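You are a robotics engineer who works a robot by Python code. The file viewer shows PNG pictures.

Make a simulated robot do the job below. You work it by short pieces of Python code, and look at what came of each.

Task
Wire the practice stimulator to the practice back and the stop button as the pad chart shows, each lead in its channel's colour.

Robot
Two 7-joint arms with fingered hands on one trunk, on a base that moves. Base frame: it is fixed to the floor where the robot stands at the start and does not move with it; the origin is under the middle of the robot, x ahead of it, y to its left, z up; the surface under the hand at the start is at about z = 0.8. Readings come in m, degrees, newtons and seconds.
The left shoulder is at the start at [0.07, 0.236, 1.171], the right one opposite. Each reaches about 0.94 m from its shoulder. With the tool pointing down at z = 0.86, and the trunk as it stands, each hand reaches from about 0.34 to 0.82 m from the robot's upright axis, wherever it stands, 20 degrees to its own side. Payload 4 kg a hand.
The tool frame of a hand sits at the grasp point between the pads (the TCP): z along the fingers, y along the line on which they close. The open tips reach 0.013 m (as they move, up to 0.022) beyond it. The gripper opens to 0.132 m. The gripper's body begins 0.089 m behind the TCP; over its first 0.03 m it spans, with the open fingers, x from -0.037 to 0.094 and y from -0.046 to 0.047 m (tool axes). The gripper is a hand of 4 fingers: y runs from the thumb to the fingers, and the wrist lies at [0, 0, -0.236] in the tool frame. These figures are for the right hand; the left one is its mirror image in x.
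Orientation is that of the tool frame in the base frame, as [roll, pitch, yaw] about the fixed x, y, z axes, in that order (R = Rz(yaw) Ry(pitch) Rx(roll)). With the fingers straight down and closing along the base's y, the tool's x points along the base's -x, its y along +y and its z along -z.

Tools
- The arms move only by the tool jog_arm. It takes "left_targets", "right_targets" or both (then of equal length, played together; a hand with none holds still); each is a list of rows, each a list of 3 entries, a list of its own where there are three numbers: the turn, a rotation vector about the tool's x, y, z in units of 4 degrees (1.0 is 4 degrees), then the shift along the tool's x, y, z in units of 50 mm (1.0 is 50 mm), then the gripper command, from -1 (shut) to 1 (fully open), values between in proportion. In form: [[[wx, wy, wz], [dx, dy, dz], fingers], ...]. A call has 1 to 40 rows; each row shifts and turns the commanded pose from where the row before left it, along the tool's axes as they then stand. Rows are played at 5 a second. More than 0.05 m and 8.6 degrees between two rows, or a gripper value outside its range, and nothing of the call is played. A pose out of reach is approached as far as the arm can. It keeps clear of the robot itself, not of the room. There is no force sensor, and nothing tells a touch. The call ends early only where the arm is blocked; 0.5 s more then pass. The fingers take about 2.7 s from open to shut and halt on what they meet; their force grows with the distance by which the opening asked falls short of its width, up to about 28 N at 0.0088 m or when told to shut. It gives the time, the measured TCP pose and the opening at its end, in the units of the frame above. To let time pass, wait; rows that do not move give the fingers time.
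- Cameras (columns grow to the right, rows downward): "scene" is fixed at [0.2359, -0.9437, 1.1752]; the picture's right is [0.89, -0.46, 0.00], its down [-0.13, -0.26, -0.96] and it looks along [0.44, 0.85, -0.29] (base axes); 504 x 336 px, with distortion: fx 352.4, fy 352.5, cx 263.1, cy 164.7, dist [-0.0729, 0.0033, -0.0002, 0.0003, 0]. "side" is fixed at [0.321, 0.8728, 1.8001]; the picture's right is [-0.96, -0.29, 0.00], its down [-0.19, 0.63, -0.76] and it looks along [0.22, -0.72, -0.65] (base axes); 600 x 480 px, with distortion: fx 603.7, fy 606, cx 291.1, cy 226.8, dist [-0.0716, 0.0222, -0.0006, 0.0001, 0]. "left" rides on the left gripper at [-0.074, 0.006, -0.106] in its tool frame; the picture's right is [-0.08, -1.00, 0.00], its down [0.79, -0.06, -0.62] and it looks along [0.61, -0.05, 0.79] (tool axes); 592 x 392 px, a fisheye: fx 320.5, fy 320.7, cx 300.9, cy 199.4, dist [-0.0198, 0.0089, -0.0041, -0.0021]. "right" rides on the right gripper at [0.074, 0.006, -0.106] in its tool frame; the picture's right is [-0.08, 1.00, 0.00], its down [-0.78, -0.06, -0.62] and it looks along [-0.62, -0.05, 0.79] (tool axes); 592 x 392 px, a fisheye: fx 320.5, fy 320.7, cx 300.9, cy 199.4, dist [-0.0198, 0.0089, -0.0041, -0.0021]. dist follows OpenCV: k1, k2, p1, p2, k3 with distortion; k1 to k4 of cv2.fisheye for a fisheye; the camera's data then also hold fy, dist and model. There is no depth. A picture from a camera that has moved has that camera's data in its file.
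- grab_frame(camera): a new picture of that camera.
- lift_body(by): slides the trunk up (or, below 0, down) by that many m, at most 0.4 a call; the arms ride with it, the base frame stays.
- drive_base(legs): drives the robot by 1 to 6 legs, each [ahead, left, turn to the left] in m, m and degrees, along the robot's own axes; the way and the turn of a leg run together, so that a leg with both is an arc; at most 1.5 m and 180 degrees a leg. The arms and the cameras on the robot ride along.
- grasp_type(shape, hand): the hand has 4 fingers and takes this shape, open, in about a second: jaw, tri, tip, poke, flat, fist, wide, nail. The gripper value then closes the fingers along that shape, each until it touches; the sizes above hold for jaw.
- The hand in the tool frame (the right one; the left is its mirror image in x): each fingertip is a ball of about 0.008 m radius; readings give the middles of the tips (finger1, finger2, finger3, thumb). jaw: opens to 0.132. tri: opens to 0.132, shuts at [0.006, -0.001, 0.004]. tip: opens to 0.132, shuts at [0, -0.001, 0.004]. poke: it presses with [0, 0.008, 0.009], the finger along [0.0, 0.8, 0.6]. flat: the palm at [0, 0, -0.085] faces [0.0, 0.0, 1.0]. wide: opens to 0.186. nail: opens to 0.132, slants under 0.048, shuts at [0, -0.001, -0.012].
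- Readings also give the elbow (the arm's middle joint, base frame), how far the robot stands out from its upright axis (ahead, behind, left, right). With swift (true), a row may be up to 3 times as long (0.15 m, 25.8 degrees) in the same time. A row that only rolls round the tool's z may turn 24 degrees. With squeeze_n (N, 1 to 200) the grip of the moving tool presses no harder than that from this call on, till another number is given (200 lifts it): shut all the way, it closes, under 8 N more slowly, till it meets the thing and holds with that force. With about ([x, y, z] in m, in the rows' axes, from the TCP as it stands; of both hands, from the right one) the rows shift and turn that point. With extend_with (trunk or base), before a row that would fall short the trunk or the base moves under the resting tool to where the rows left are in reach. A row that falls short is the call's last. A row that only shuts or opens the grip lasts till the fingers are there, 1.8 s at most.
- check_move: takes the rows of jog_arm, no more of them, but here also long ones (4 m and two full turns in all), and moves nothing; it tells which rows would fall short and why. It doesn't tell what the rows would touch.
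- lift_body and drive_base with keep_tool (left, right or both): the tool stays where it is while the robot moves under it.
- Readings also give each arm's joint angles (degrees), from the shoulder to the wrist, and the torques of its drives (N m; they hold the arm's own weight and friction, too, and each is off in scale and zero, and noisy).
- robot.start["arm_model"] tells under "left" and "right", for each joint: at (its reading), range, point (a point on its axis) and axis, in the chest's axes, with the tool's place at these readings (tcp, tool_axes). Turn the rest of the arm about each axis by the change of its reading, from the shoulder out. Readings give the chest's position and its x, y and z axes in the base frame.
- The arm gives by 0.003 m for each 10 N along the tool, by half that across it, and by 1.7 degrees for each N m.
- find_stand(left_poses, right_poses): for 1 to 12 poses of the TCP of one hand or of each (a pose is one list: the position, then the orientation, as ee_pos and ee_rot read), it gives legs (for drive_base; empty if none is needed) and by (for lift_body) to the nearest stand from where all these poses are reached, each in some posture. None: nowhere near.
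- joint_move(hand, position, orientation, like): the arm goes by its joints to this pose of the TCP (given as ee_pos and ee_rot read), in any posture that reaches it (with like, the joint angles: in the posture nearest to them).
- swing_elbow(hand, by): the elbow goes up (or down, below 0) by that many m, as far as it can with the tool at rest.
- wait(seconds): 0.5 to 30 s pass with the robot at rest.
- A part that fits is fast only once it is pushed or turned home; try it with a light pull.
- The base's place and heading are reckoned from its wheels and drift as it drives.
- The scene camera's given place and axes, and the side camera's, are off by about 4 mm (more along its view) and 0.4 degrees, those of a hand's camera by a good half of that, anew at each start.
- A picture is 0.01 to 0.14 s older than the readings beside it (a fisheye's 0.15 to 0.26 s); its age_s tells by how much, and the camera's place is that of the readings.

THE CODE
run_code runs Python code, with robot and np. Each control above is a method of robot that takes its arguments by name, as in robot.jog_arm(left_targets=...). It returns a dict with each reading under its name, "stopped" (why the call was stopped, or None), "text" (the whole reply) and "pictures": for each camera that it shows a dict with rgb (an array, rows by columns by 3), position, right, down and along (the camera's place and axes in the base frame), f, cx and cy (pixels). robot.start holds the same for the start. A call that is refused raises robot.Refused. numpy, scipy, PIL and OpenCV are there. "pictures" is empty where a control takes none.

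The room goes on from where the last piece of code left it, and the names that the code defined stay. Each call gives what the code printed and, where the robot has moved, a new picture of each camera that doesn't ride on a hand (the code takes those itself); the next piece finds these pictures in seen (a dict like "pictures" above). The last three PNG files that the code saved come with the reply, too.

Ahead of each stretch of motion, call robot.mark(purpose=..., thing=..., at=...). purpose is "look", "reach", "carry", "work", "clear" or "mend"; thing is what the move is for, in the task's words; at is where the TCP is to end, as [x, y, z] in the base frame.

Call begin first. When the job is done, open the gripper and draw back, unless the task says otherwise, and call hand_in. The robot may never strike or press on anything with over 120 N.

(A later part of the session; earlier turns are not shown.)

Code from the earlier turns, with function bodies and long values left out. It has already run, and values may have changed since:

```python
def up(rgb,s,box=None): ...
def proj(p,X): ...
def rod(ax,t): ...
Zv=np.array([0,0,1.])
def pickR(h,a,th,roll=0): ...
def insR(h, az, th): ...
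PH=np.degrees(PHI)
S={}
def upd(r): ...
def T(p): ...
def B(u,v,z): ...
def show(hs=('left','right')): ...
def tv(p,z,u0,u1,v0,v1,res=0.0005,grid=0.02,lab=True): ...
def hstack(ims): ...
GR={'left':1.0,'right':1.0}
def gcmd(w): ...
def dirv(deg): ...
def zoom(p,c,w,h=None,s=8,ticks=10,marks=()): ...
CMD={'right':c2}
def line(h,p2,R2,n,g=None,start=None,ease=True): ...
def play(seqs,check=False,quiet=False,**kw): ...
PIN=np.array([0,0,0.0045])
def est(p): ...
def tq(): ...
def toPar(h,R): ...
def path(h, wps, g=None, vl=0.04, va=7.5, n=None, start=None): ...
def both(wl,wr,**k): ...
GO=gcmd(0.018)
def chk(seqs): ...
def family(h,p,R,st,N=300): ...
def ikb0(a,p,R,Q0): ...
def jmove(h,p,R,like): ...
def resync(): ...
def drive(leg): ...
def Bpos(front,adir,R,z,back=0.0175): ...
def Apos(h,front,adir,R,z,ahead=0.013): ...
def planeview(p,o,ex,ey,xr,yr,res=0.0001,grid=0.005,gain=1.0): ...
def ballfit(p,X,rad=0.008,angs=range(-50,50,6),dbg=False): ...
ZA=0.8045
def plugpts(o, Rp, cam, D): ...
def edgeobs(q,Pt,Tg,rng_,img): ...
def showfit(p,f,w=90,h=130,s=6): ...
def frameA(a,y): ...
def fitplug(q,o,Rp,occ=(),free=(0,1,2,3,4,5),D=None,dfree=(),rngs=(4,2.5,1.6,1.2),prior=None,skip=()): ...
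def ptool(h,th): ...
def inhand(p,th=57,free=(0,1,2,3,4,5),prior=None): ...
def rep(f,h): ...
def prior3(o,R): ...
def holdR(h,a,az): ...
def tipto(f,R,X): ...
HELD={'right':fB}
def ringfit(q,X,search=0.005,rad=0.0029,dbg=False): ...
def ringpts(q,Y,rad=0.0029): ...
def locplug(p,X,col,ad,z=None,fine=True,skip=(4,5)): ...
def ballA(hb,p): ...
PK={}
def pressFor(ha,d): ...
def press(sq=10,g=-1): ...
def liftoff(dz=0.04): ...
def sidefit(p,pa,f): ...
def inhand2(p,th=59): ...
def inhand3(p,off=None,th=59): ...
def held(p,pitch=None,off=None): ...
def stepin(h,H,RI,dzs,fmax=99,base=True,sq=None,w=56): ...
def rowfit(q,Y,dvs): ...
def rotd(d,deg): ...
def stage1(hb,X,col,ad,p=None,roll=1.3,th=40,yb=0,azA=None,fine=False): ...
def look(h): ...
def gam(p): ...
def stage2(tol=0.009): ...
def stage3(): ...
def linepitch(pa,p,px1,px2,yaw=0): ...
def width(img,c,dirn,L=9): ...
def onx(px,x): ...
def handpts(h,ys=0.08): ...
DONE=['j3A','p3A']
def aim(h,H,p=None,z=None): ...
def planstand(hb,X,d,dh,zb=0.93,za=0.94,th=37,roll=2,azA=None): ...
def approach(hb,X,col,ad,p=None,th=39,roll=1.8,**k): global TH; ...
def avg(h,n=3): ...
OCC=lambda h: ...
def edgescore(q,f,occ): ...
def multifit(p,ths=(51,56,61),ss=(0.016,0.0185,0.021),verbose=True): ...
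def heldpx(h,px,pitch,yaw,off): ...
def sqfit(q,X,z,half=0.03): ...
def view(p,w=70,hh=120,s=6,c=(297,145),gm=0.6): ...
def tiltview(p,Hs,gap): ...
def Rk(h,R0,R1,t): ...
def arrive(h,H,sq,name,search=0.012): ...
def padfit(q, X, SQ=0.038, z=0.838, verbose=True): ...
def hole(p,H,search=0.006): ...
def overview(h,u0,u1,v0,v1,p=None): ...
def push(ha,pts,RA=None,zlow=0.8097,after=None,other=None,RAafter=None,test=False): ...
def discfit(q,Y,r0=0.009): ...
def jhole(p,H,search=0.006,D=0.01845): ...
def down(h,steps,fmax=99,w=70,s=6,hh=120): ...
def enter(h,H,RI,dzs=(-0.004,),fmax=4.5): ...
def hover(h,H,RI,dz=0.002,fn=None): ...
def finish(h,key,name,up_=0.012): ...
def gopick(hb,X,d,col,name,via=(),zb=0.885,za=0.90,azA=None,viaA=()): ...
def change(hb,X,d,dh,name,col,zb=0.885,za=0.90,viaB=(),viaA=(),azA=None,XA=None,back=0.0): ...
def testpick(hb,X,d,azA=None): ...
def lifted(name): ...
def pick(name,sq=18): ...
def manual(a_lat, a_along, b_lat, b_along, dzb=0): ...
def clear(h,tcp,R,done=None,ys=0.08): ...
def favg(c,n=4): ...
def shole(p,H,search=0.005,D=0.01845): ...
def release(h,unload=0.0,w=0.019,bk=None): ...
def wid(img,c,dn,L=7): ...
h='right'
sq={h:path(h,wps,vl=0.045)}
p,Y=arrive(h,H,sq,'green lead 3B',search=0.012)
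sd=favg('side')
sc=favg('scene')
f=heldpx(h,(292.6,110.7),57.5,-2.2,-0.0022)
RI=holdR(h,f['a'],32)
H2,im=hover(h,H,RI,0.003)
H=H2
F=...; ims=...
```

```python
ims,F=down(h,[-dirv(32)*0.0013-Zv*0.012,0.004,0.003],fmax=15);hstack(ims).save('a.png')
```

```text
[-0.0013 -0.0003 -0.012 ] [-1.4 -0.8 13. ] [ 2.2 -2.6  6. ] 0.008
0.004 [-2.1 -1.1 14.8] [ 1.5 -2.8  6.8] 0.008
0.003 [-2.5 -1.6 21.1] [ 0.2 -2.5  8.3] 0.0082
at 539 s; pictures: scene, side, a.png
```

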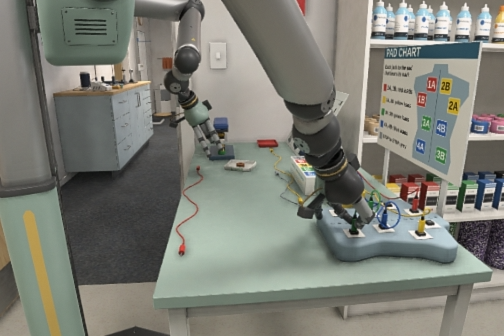

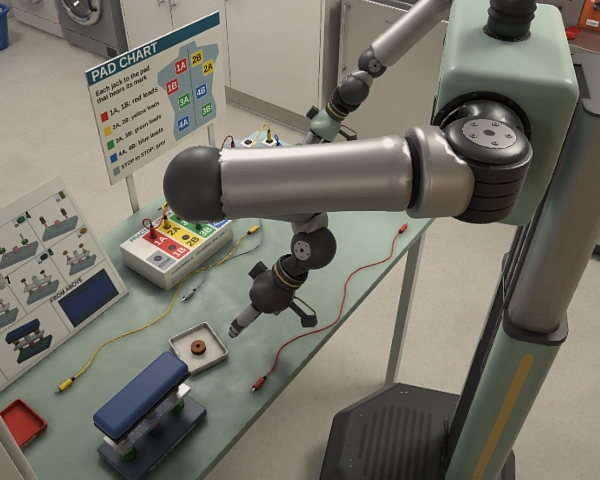

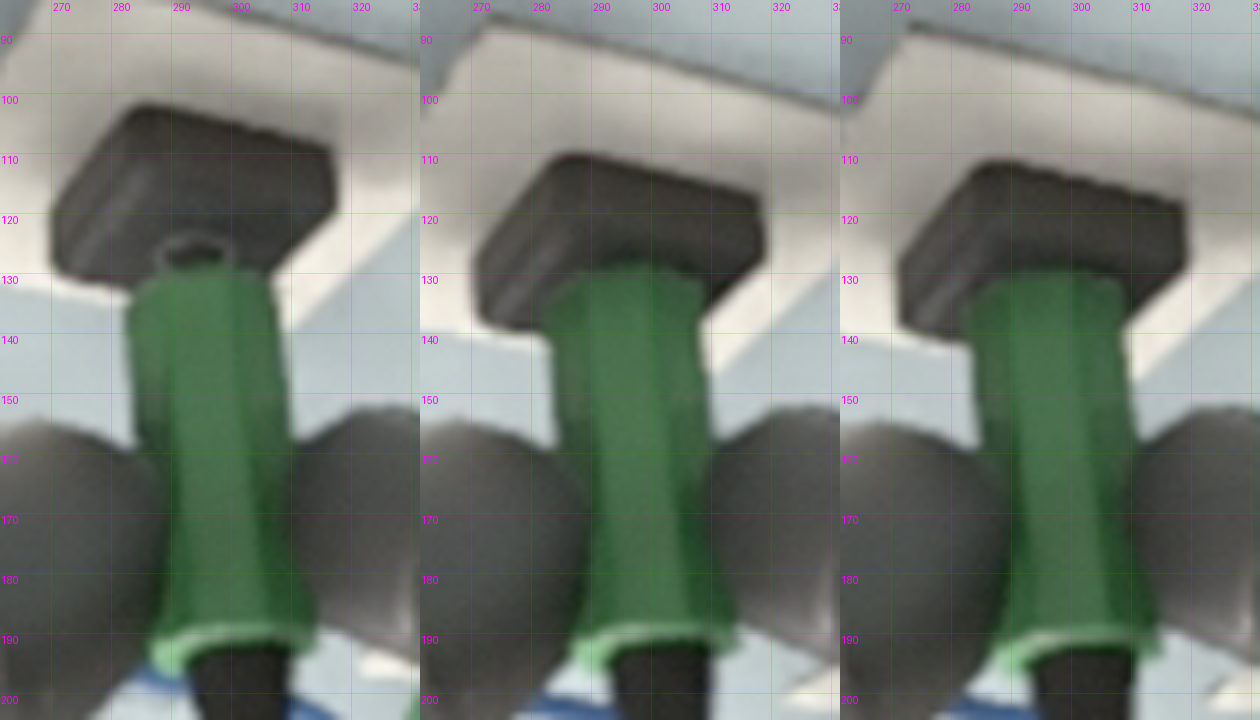

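```python
finish(h,'p3B','green lead 3B',0.0135);print(DONE)
p=look(h);up(gam(p)['rgb'],2).save('c.png');show()
```

```text
-0.0135 [-1.7  1.2 -6.7] [ 1.8 -3.7 -0.5] 0.0068
['j3A', 'p3A', 'j4A', 'p4A', 'p2A', 'j2A', 'j1A', 'p1A', 'p4B', 'j4B', 'pS', 'j3B', 'p3B']
left uvz [0.5092 0.4037 0.9193] rot [-157.5, -26.4, -21.9] w 0.0182 q [91.6, 20.8, -135.0, 130.8, -80.1, -53.5, 100.1]
right uvz [ 0.7871 -0.196   0.9296] rot [177.7, 32.5, -169.9] w 0.0214 q [71.5, 96.1, -107.9, 118.5, -22.5, -15.4, 0.2]
t 543.1 base [0.206, -0.0273, 2.3] chest [0.2058 0.046  1.3576]
at 543 s; pictures: scene, side, a.png, b.png, c.png
```

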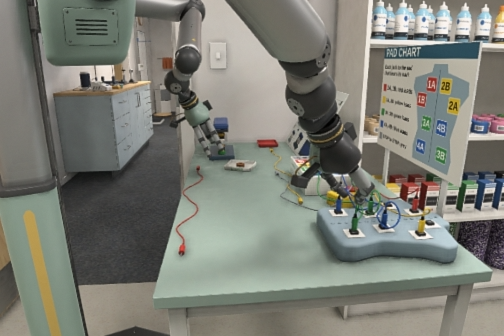

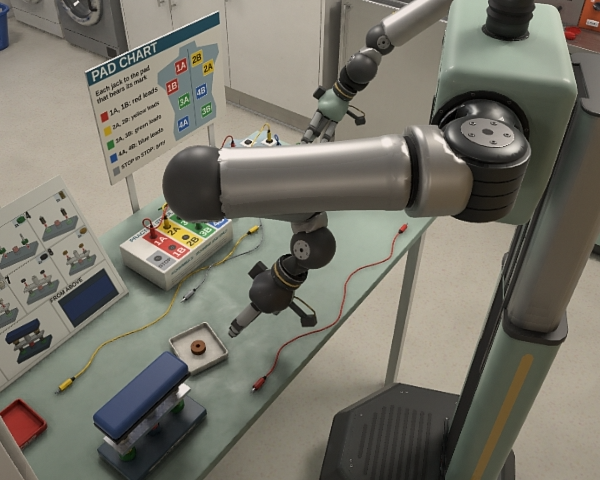

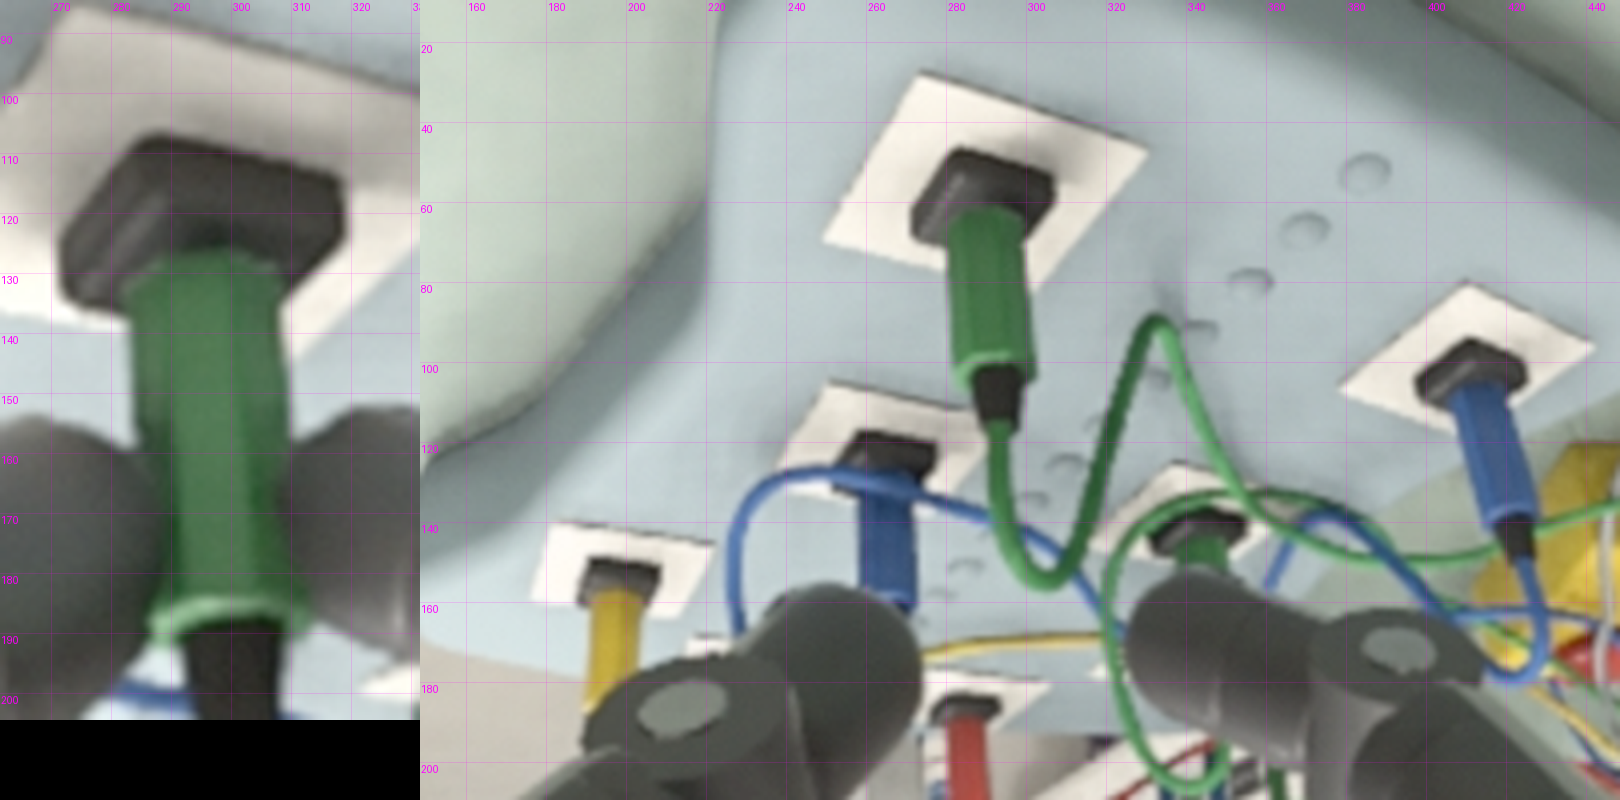

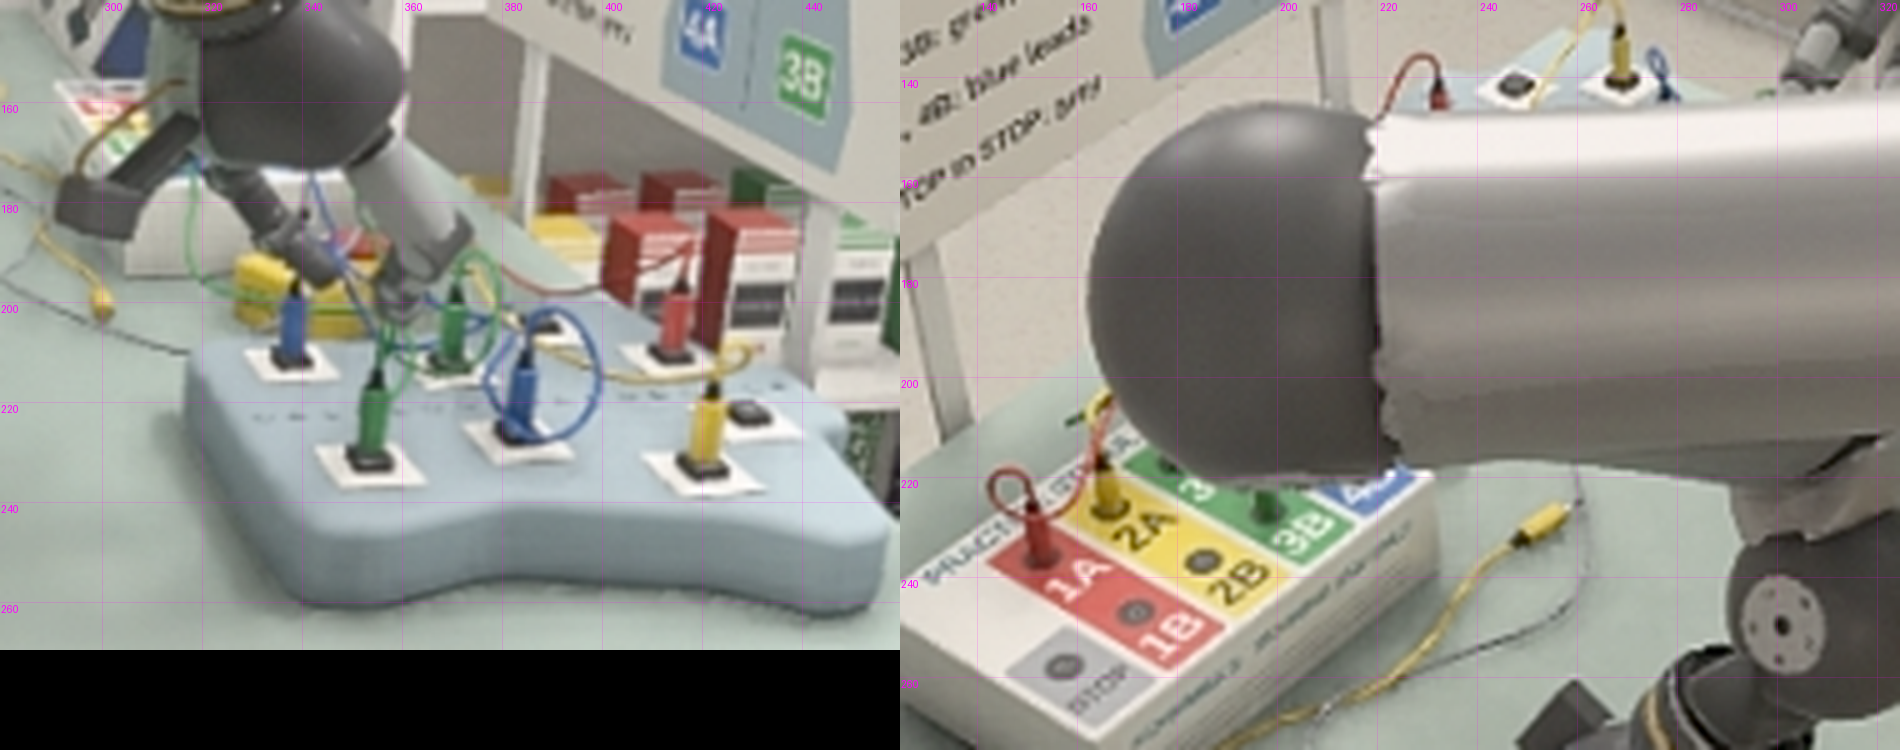

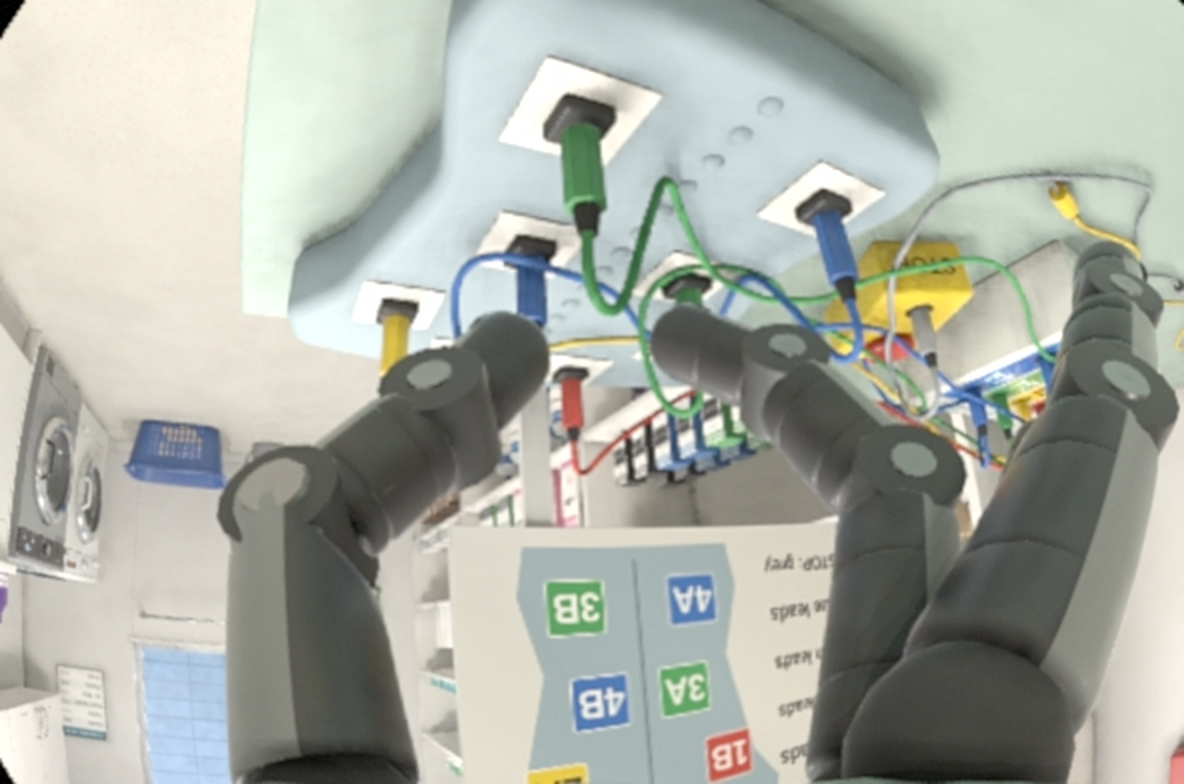

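```python
def pinchR(h,az=0,th=62,roll=10):
    R=insR(h,PH+az,th);fw=dirv(az);R2=rod(fw,np.radians(roll))@R
    return R2 if R2[2,1]>0 else rod(fw,-np.radians(roll))@R
def tips(h,tcp,R,ys=0.08):
    return '; '.join('%s %s'%(k,T(tcp+R@P_[0]).round(3)) for k,(P_,r) in handpts(h,ys).items())
for az,th,ro in((-10,65,9),(-15,70,7)):
    R=pinchR('left',az,th,ro);tcp=B(0.743,0.336,0.8105)-R@PIN;print(az,th,ro,clear('left',tcp,R));print(tips('left',tcp,R))
sd=favg('side');tv(gam(sd),0.804,0.55,0.86,0.0,0.52,0.0004,0.02).save('a.png')
```

```text
-10 65 9 thumb 20(stim) | f2 25(stim) | spare_lo 59(stim) | spare_hi 17(stim) | cam 122(stim)
thumb [0.745 0.349 0.809]; f2 [0.741 0.325 0.812]; spare_lo [0.708 0.261 0.815]; spare_hi [0.749 0.256 0.834]; cam [0.632 0.361 0.879]
-15 70 7 thumb 19(stim) | f2 26(stim) | spare_lo 66(stim) | spare_hi 23(stim) | cam 116(stim)
thumb [0.746 0.349 0.809]; f2 [0.74  0.325 0.811]; spare_lo [0.701 0.264 0.814]; spare_hi [0.743 0.255 0.829]; cam [0.64  0.367 0.889]
at 543 s; pictures: a.png
```

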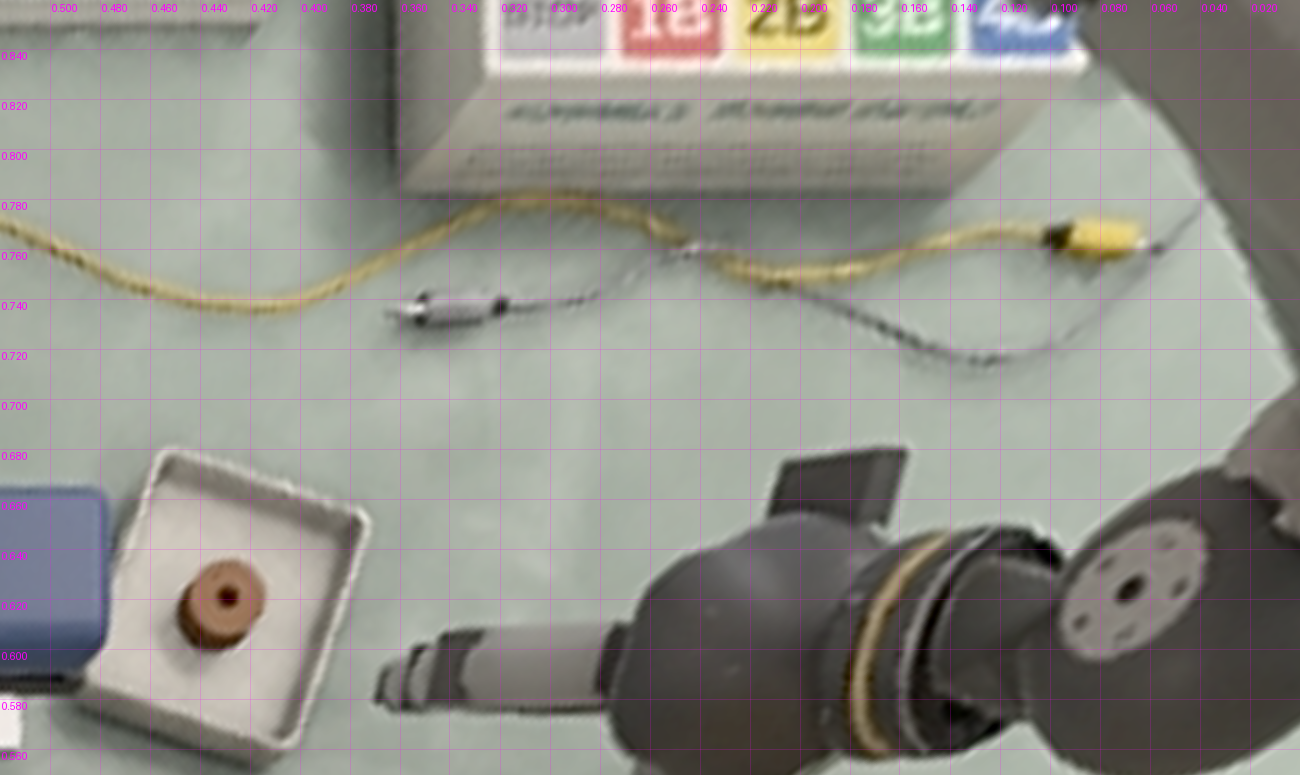

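```python
Rp=pinchR('left',-10,65,9);d=dirv(86);RB=pickR('right',d,39,1.8);gp=gcmd(0.003)
wl=[(B(0.64,0.37,0.92),Rk('left',CMD['left'][1],Rp,0.6),gp),(B(0.747,0.336,0.845)-Rp@PIN,Rp,gp)]
R0=CMD['right'][1]
wr=[(B(0.73,-0.13,0.955),Rk('right',R0,RB,0.2),GO),(B(0.66,0.0,0.945),Rk('right',R0,RB,0.65),GO),(B(0.64,0.12,0.91),RB,GO)]
sq=both(wl,wr,vl=0.045);t=chk(sq);print(len(sq['left']),t)
for x in sq['right'][:6]: print(clear('right',x[0],x[1]))
if t.startswith('every'):
    robot.mark(purpose='reach',thing='grey lead',at=(B(0.745,0.336,0.8105)-Rp@PIN).round(3).tolist())
    r=play({k:v+v[-1:] for k,v in sq.items()});print(S['left_fingertips'])
    p=avg('left');hstack([up(gam(p)['rgb'],1.5),tv(est(p),0.8045,0.64,0.80,0.24,0.42,0.0003,0.02)]).save('a.png')
```

```text
20 every row is in reach
thumb 39(p3B) | f2 46(p3B) | spare_lo 85(back) | spare_hi 74(p4A) | cam 146(back)
thumb 53(p3B) | f2 67(p3B) | spare_lo 100(p4A) | spare_hi 89(p4A) | cam 163(p3B)
thumb 71(p3B) | f2 88(p3B) | spare_lo 115(p4A) | spare_hi 104(p4A) | cam 180(p3B)
thumb 88(p3B) | f2 97(p4A) | spare_lo 128(p4A) | spare_hi 116(p4A) | cam 196(p3B)
thumb 98(p4A) | f2 99(p4A) | spare_lo 138(p4A) | spare_hi 123(p4A) | cam 208(back)
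thumb 101(p4A) | f2 104(p4A) | spare_lo 147(back) | spare_hi 129(p4A) | cam 217(back)
left err mm [-2.2 -1.   0.9] deg [0.38 0.41 0.14] w 0.0025 q [  81.   25. -120.   83.  -29.   -8.   25.]
right err mm [-0.7 -3.8  0.4] deg [-0.06  0.12 -0.03] w 0.0171 q [  66.   61. -107.  124.  -21.  -21.  154.]
[[-0.0231, 0.1027, -0.0122], [0.0002, 0.0094, 0.0047], [0.0235, 0.1032, -0.0116], [0.0005, -0.0109, 0.0037]]
at 548 s; pictures: scene, side, a.png
```

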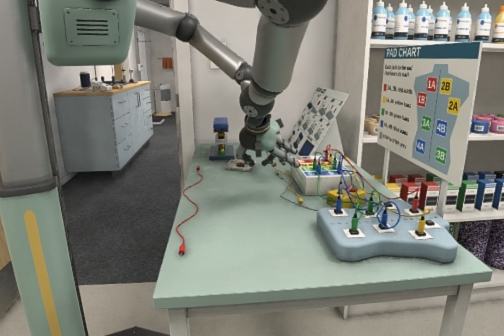

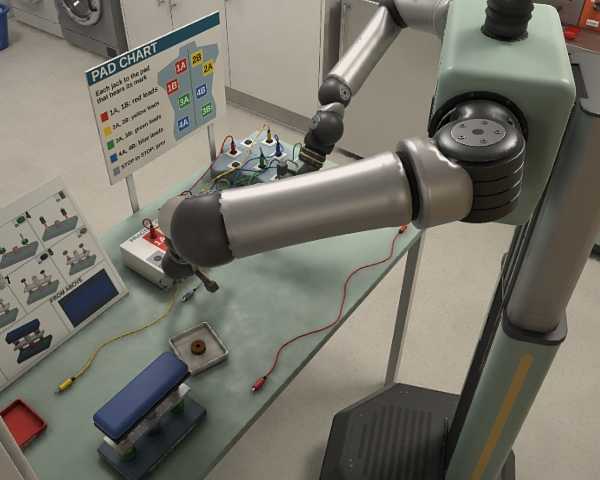

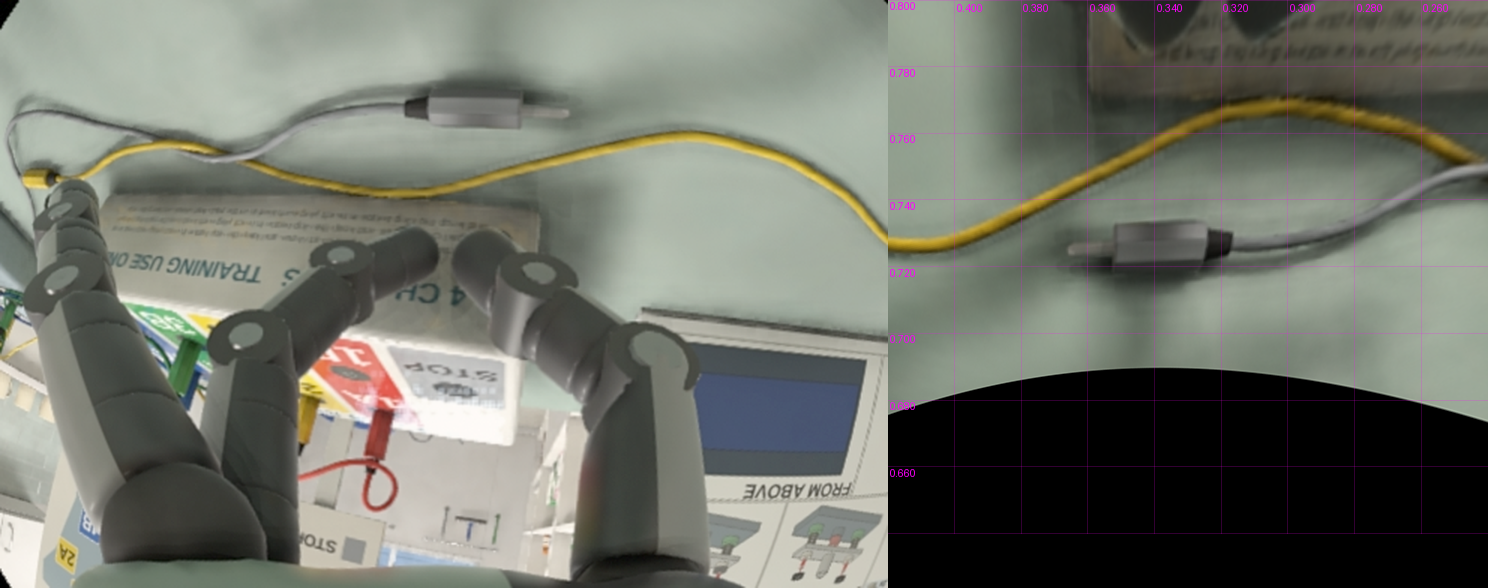

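```python
p=avg('left',6);pr=avg('right',6)
X=B(0.748,0.215,0.803);a=proj(est(pr),X);print(a)
hstack([zoom(gam(p),(135,100),110,60,8,10),zoom(gam(pr),a,110,130,6,10)]).save('a.png');up(gam(pr)['rgb'],2).save('b.png')
```

```text
[416.2869  61.5737]
at 548 s; pictures: a.png, b.png
```

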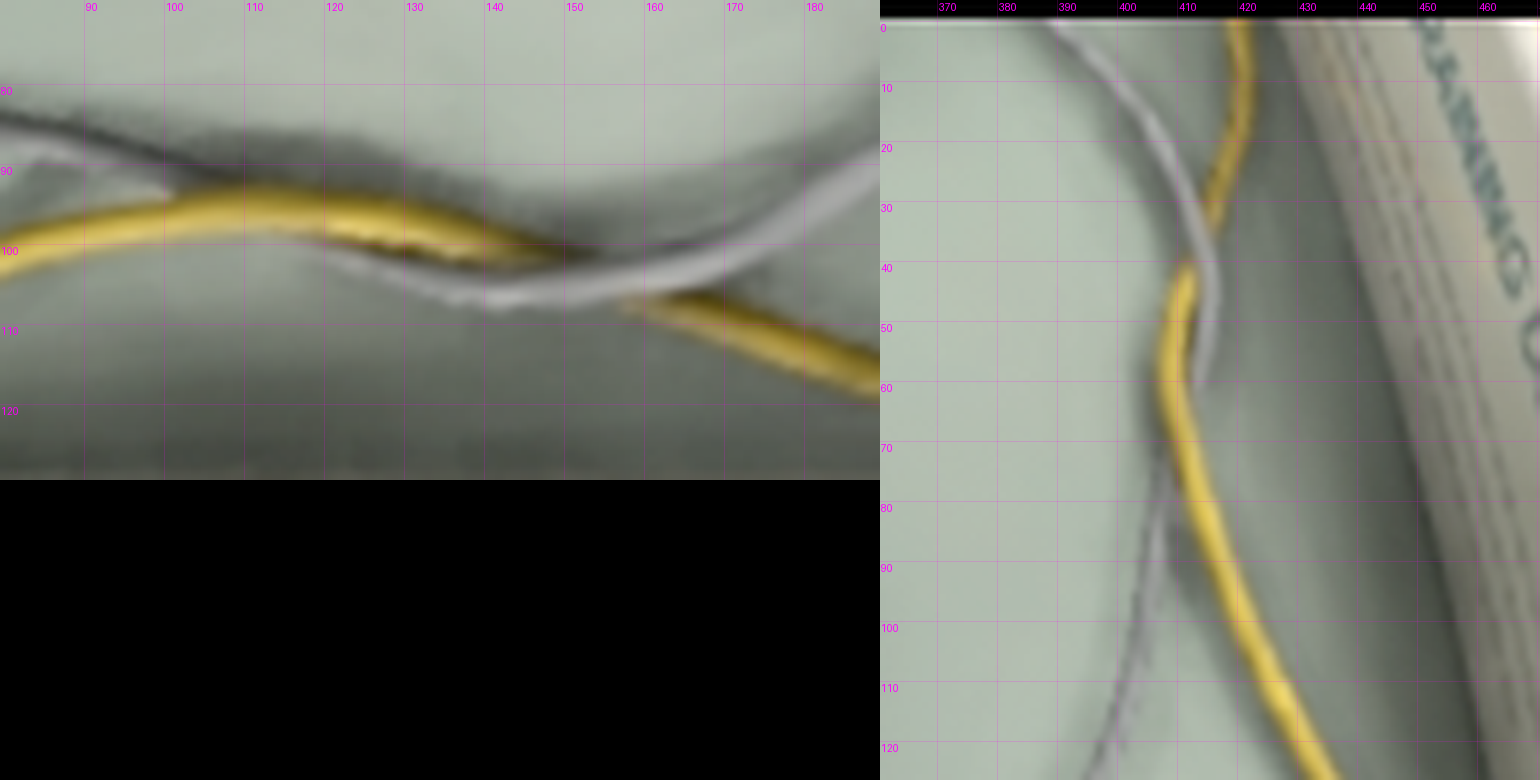

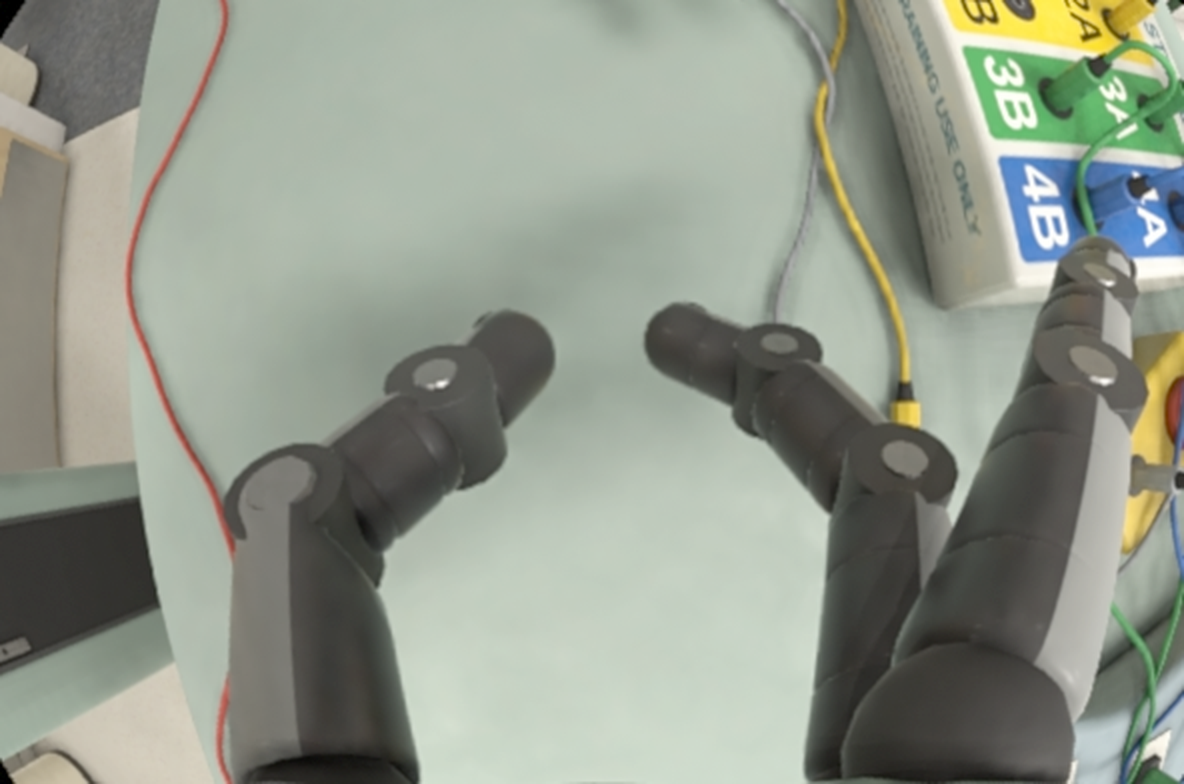

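```python
ha='left';o=Rp@PIN;zl=0.8112
s=line(ha,B(0.7437,0.335,0.825)-o,Rp,2,gp,ease=False);s+=line(ha,B(0.7437,0.335,zl)-o,Rp,3,gp,start=s[-1])
s+=path(ha,[(B(0.725,0.333,zl)-o,Rp,gp),(B(0.673,0.318,zl)-o,Rp,gp)],vl=0.012,start=s[-1])
s+=line(ha,B(0.678,0.319,0.835)-o,Rp,2,gp,start=s[-1])
d=dirv(88);RA=pressFor(ha,d);pa=Apos(ha,B(0.659,0.32,ZA)+d*0.0234,d,RA,0.885)
s+=path(ha,[(B(0.68,0.35,0.885),Rk(ha,Rp,RA,0.3),GO),(pa,RA,GO)],vl=0.035,start=s[-1])
t=chk({ha:s});print(len(s),t)
for x in s[3::3]: print(clear(ha,x[0],x[1],ys=0.10), '|', min(T(x[0]+x[1]@P_[0])[2]-r[0] for P_,r in handpts(ha).values()).round(3))
if t.startswith('every'):
    robot.mark(purpose='work',thing='grey lead',at=(B(0.673,0.318,zl)-o).round(3).tolist())
    r=play({ha:s+s[-1:]})
    sd=favg('side');tv(gam(sd),0.804,0.55,0.86,0.0,0.52,0.0004,0.02).save('a.png');pr=avg('right');up(gam(pr)['rgb'],2).save('b.png')
```

```text
22 every row is in reach
thumb 20(stim) | f2 24(stim) | spare_lo 61(stim) | spare_hi 20(stim) | cam 122(stim) | 0.805
thumb 36(stim) | f2 40(stim) | spare_lo 77(stim) | spare_hi 36(stim) | cam 137(stim) | 0.801
thumb 66(stim) | f2 71(stim) | spare_lo 108(stim) | spare_hi 66(stim) | cam 168(stim) | 0.801
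thumb 90(stim) | f2 95(stim) | spare_lo 132(stim) | spare_hi 90(stim) | cam 192(stim) | 0.801
thumb 85(stim) | f2 89(stim) | spare_lo 125(stim) | spare_hi 85(stim) | cam 194(stim) | 0.838
thumb 99(stim) | f2 93(stim) | spare_lo 114(stim) | spare_hi 81(stim) | cam 212(stim) | 0.874
thumb 140(stim) | f2 117(stim) | spare_lo 100(stim) | spare_hi 68(stim) | cam 221(stim) | 0.872
left err mm [0.3 1.  3.6] deg [ 0.16  0.24 -0.01] w 0.0169 q [  93.   31. -126.  104.  -48.  -39.   38.]
at 553 s; pictures: scene, side, a.png, b.png
```

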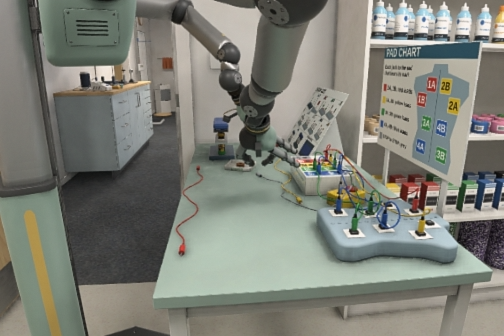

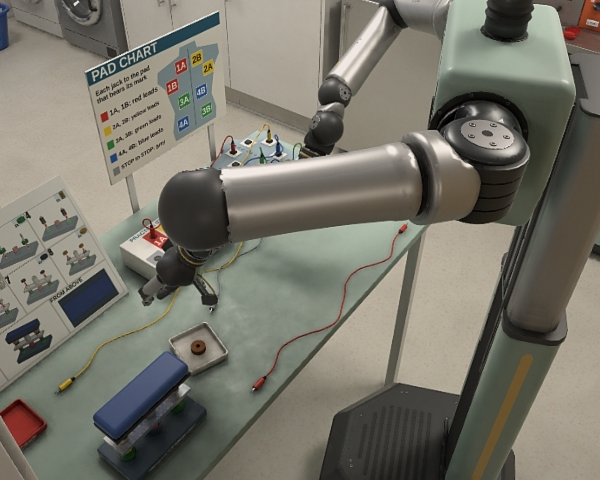

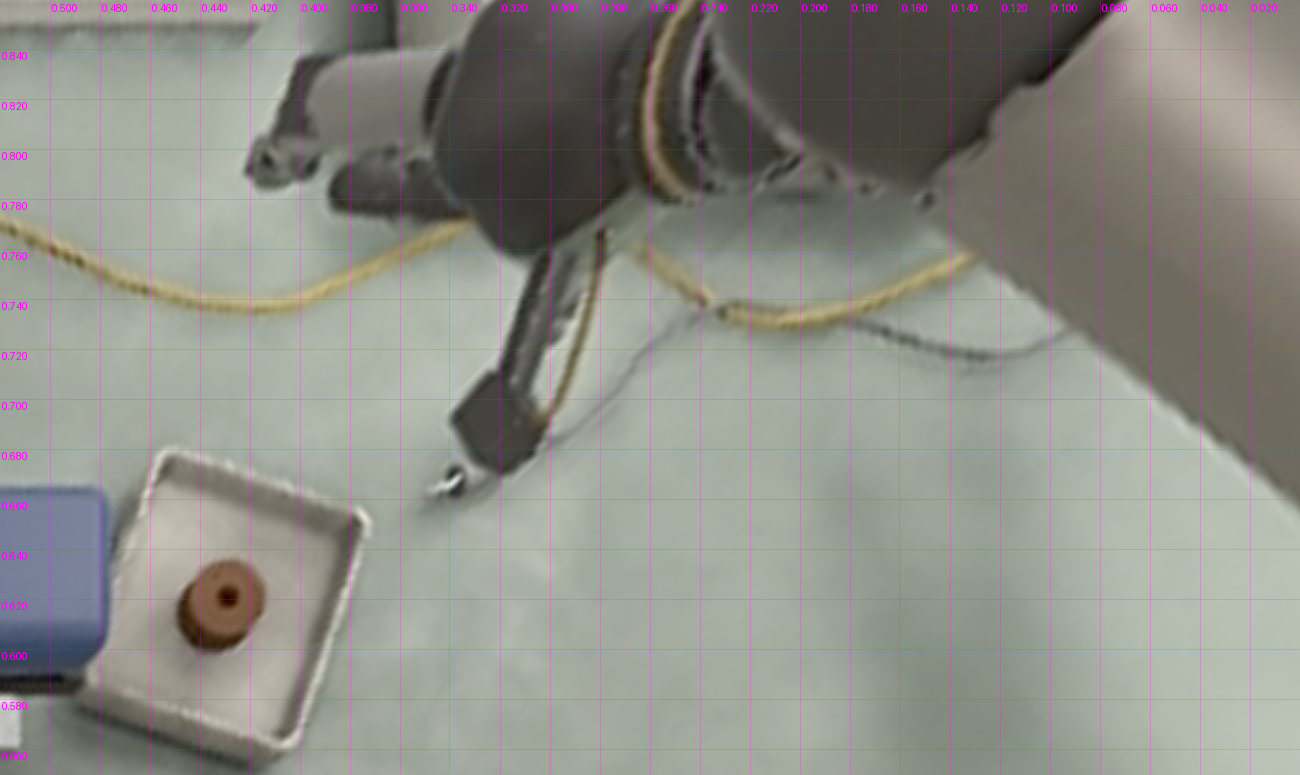

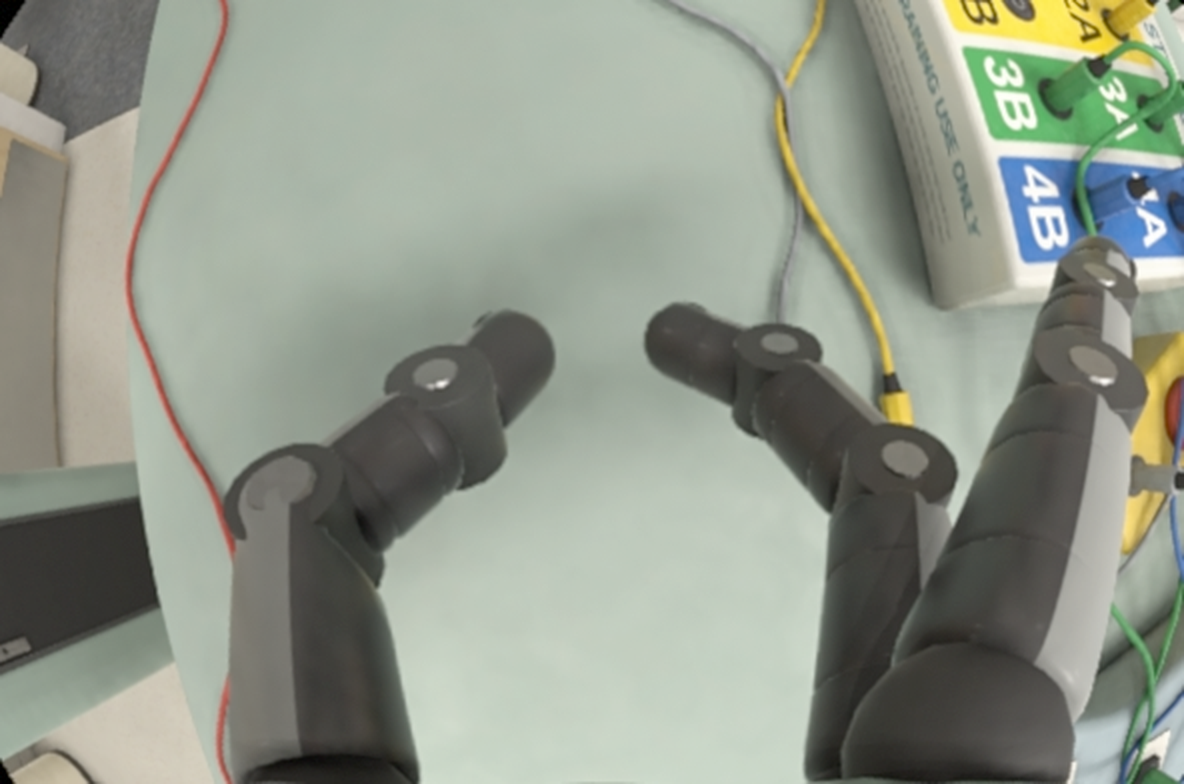

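```python
h='right';RN=insR(h,PH+100,90);print(T(RN.T).round(2))
Xy=B(0.751,0.089,ZA)
R0=CMD[h][1];print(toPar(h,R0),toPar(h,RN))
s=path(h,[(B(0.68,0.08,0.92),Rk(h,R0,RN,0.6)),(Xy+[0,0,0.075],RN),(Xy+[0,0,0.0],RN),(Xy+[0,0,0.04],RN),(B(0.645,0.05,0.81),RN)],vl=0.04);t=chk({h:s});print(len(s),t)
print(clear(h,Xy,RN,ys=0.1),'\n',tips(h,Xy,RN,0.1))
if t.startswith('every'):
    robot.mark(purpose='reach',thing='yellow lead 2B',at=Xy.round(3).tolist())
    r=upd(robot.grasp_type(shape='nail',hand='right'));print(r['text'][:1500]);GR[h]=1
```

```text
[[ 0.17 -0.98 -0.  ]
 [-0.98 -0.17  0.  ]
 [-0.    0.   -1.  ]]
[ 34.8656 -17.5516  -3.3631] [  0.  -0. 190.]
34 every row is in reach
thumb 4(stim) | f2 35(stim) | spare_lo 74(stim) | spare_hi 63(stim) | cam 64(back) 
 thumb [0.764 0.091 0.8  ]; f2 [0.74  0.087 0.8  ]; spare_lo [0.657 0.049 0.802]; spare_hi [0.649 0.094 0.802]; cam [0.758 0.015 0.91 ]
t: 553.9
left_ee_pos: [0.8045, 0.1819, 0.9236]
left_ee_rot: [-157.3, -26.4, -32.8]
left_grip_width: 0.0169
left_shape: tip
left_fingertips: [[-0.0231, 0.1027, -0.0122], [0.0001, 0.0181, 0.0042], [0.0235, 0.1032, -0.0116], [-0.0007, -0.0187, 0.0034]]
left_joint angles: [93.1, 31.1, -125.9, 104.3, -47.6, -39.0, 37.6]
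left_joint torques: [21.48, 0.05, 8.23, -0.52, 0.17, -0.26, -0.05]
left_elbow: [0.5675, 0.3823, 1.3551]
right_ee_pos: [0.6395, -0.1148, 0.9105]
right_ee_rot: [177.6, -39.1, 67.0]
right_grip_width: 0.1323
right_shape: nail
right_fingertips: [[0.0227, 0.1014, -0.011], [0.0007, 0.0726, 0.0056], [-0.0228, 0.1028, -0.0133], [-0.0002, -0.0726, 0.0047]]
right_joint angles: [66.1, 61.1, -106.6, 124.0, -20.9, -20.8, 154.6]
right_joint torques: [13.57, 2.08, 6.9, 5.04, 1.56, 0.32, -0.16]
right_elbow: [0.4699, -0.5416, 1.271]
trunk travel left (down, up): [-0.838, 0.102]
robot x, y, heading: [0.206, -0.0273, 2.3]
stands out: [0.631, 0.288, 0.473, 0.599]
chest position: [0.2108, -0.0285, 1.3568]
chest axes: [[0.9991, 0.0414, -0.0034], [-0.0414, 0.9991, 0.0005], [0.0034, -0.0003, 1.0]]
at 554 s; pictures: scene, side
```

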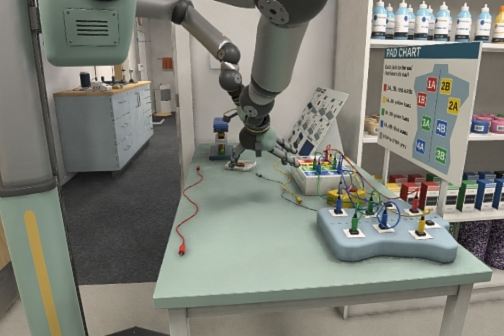

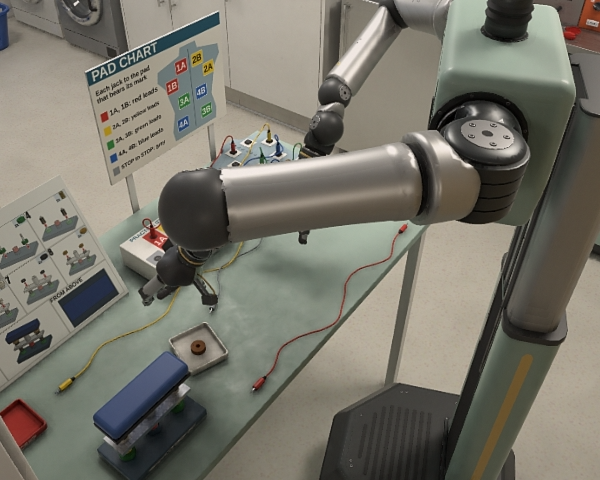

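```python
RN=insR(h,PH+90,90);gn=gcmd(0.022)
s=path(h,[(B(0.66,0.09,0.92),Rk(h,R0,RN,0.55)),(B(0.725,0.085,0.895),Rk(h,R0,RN,0.92)),(B(0.749,0.086,0.86),RN)],g=gn,vl=0.04,va=8.2);t=chk({h:s});print(len(s),t)
for x in s[4::4]: print(clear(h,x[0],x[1],ys=0.105))
if t.startswith('every'):
    r=play({h:s+s[-1:]});print(S['right_fingertips']);p=avg(h)
    hstack([up(gam(p)['rgb'],1.5),tv(est(p),0.8045,0.66,0.84,0.02,0.20,0.0003,0.02)]).save('a.png')
    sc=favg('scene');zoom(gam(sc),proj(sc,B(0.75,0.085,0.85)),80,70,9,10).save('b.png')
```

```text
25 every row is in reach
thumb 141(stim) | f2 121(stim) | spare_lo 105(stim) | spare_hi 77(j4B) | cam 227(stim)
thumb 132(stim) | f2 125(stim) | spare_lo 133(stim) | spare_hi 103(stim) | cam 236(stim)
thumb 122(stim) | f2 124(stim) | spare_lo 163(stim) | spare_hi 128(stim) | cam 235(stim)
thumb 103(stim) | f2 112(stim) | spare_lo 181(stim) | spare_hi 149(stim) | cam 215(back)
thumb 65(stim) | f2 79(stim) | spare_lo 165(stim) | spare_hi 148(stim) | cam 168(back)
thumb 18(stim) | f2 37(stim) | spare_lo 110(stim) | spare_hi 100(stim) | cam 113(back)
right err mm [-1.3 -2.5  0.2] deg [-0.2  0.  -0.1] w 0.0225 q [  89.   28. -124.   92.  -56.   -2.   -4.]
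[[0.0223, 0.0991, -0.0097], [0.0005, 0.019, -0.0111], [-0.0236, 0.1014, -0.0113], [0.0006, -0.0206, -0.0128]]
at 559 s; pictures: scene, side, a.png, b.png
```

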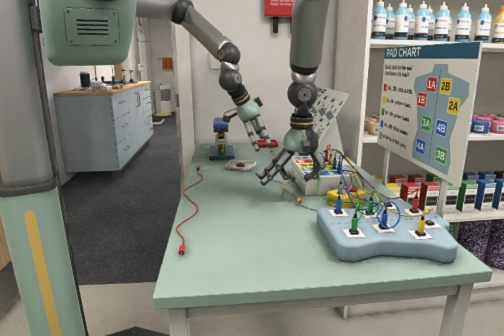

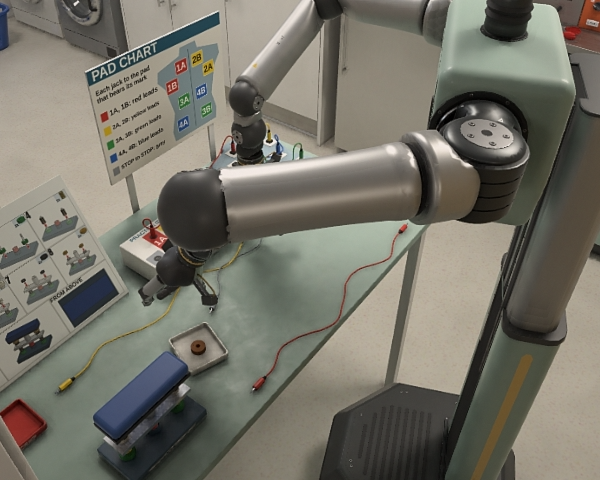

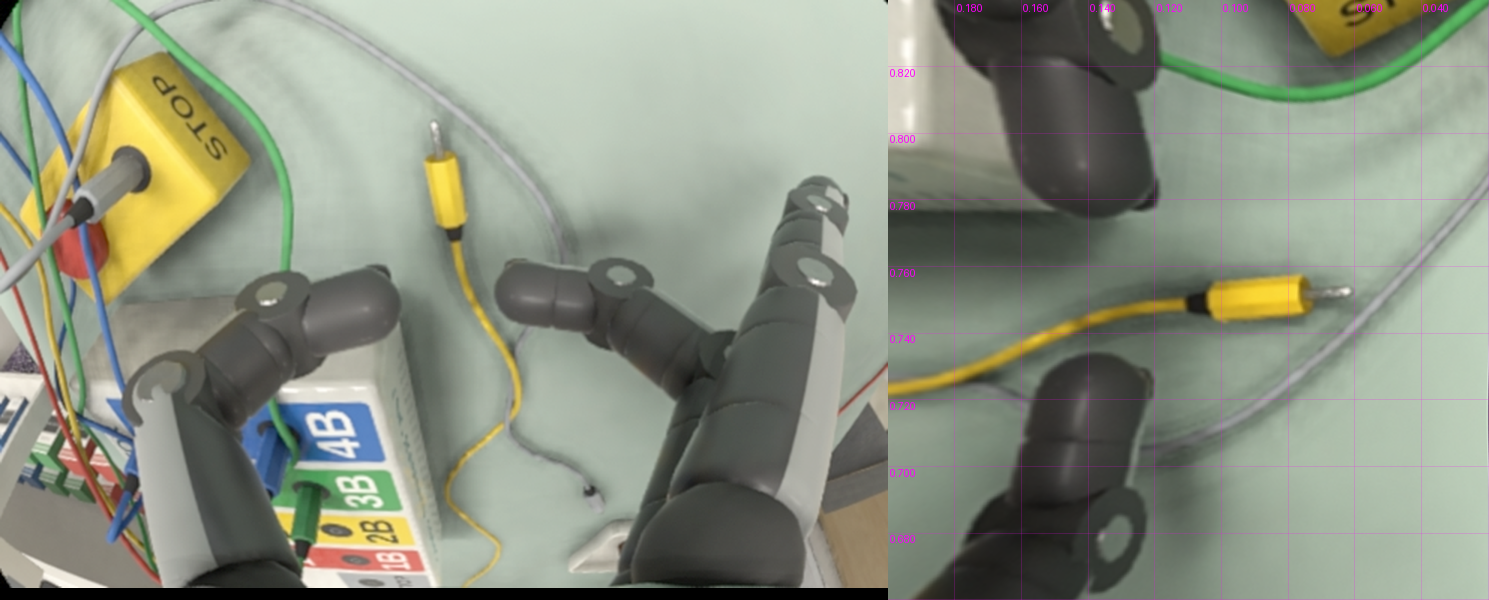

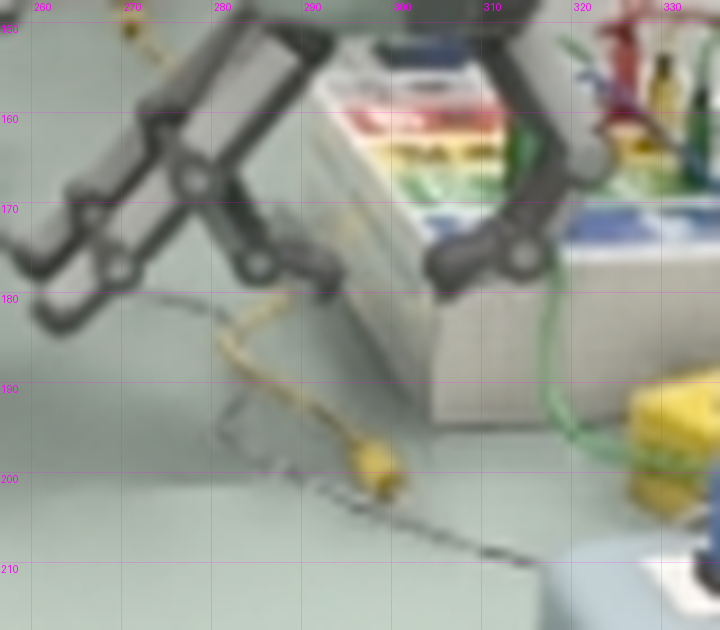

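```python
C,dy,_=locplug(p,B(0.7505,0.089,ZA),'y',dirv(-86),fine=False)
RN=pinchR(h,93,90,2);mid=np.array([0.0005,-0.0008,0]);tg=C.copy();tg[2]=0.8035;tg=tg-RN@mid
s=path(h,[(tg+[0,0,0.025],RN),(tg+[0,0,0.004],RN)],vl=0.018);r=play({h:s+s[-1:]});PK['tb']=tq()[h]
ims,F=down(h,[0.004,0.002,0.0015],fmax=2.5,w=150,s=3,hh=140);p=look(h);hstack([up(gam(p)['rgb'],1.5),zoom(gam(p),(300,175),130,130,5,10)]).save('a.png');print(T(CMD[h][0]))
```

```text
plug [0.7505 0.0887 0.8045] dir -86.3 size [11.6 29.3] rms None
right err mm [ 0.9 -3.4 -0.4] deg [-0.1   0.01 -0.2 ] w 0.0225 q [  83.   24. -126.   82.  -51.    0.  -11.]
0.004 [-0.2 -1.5  2.7] [-0.2 -4.1  0.1] 0.0225
[0.7497 0.0891 0.8035]
at 563 s; pictures: scene, side, a.png
```

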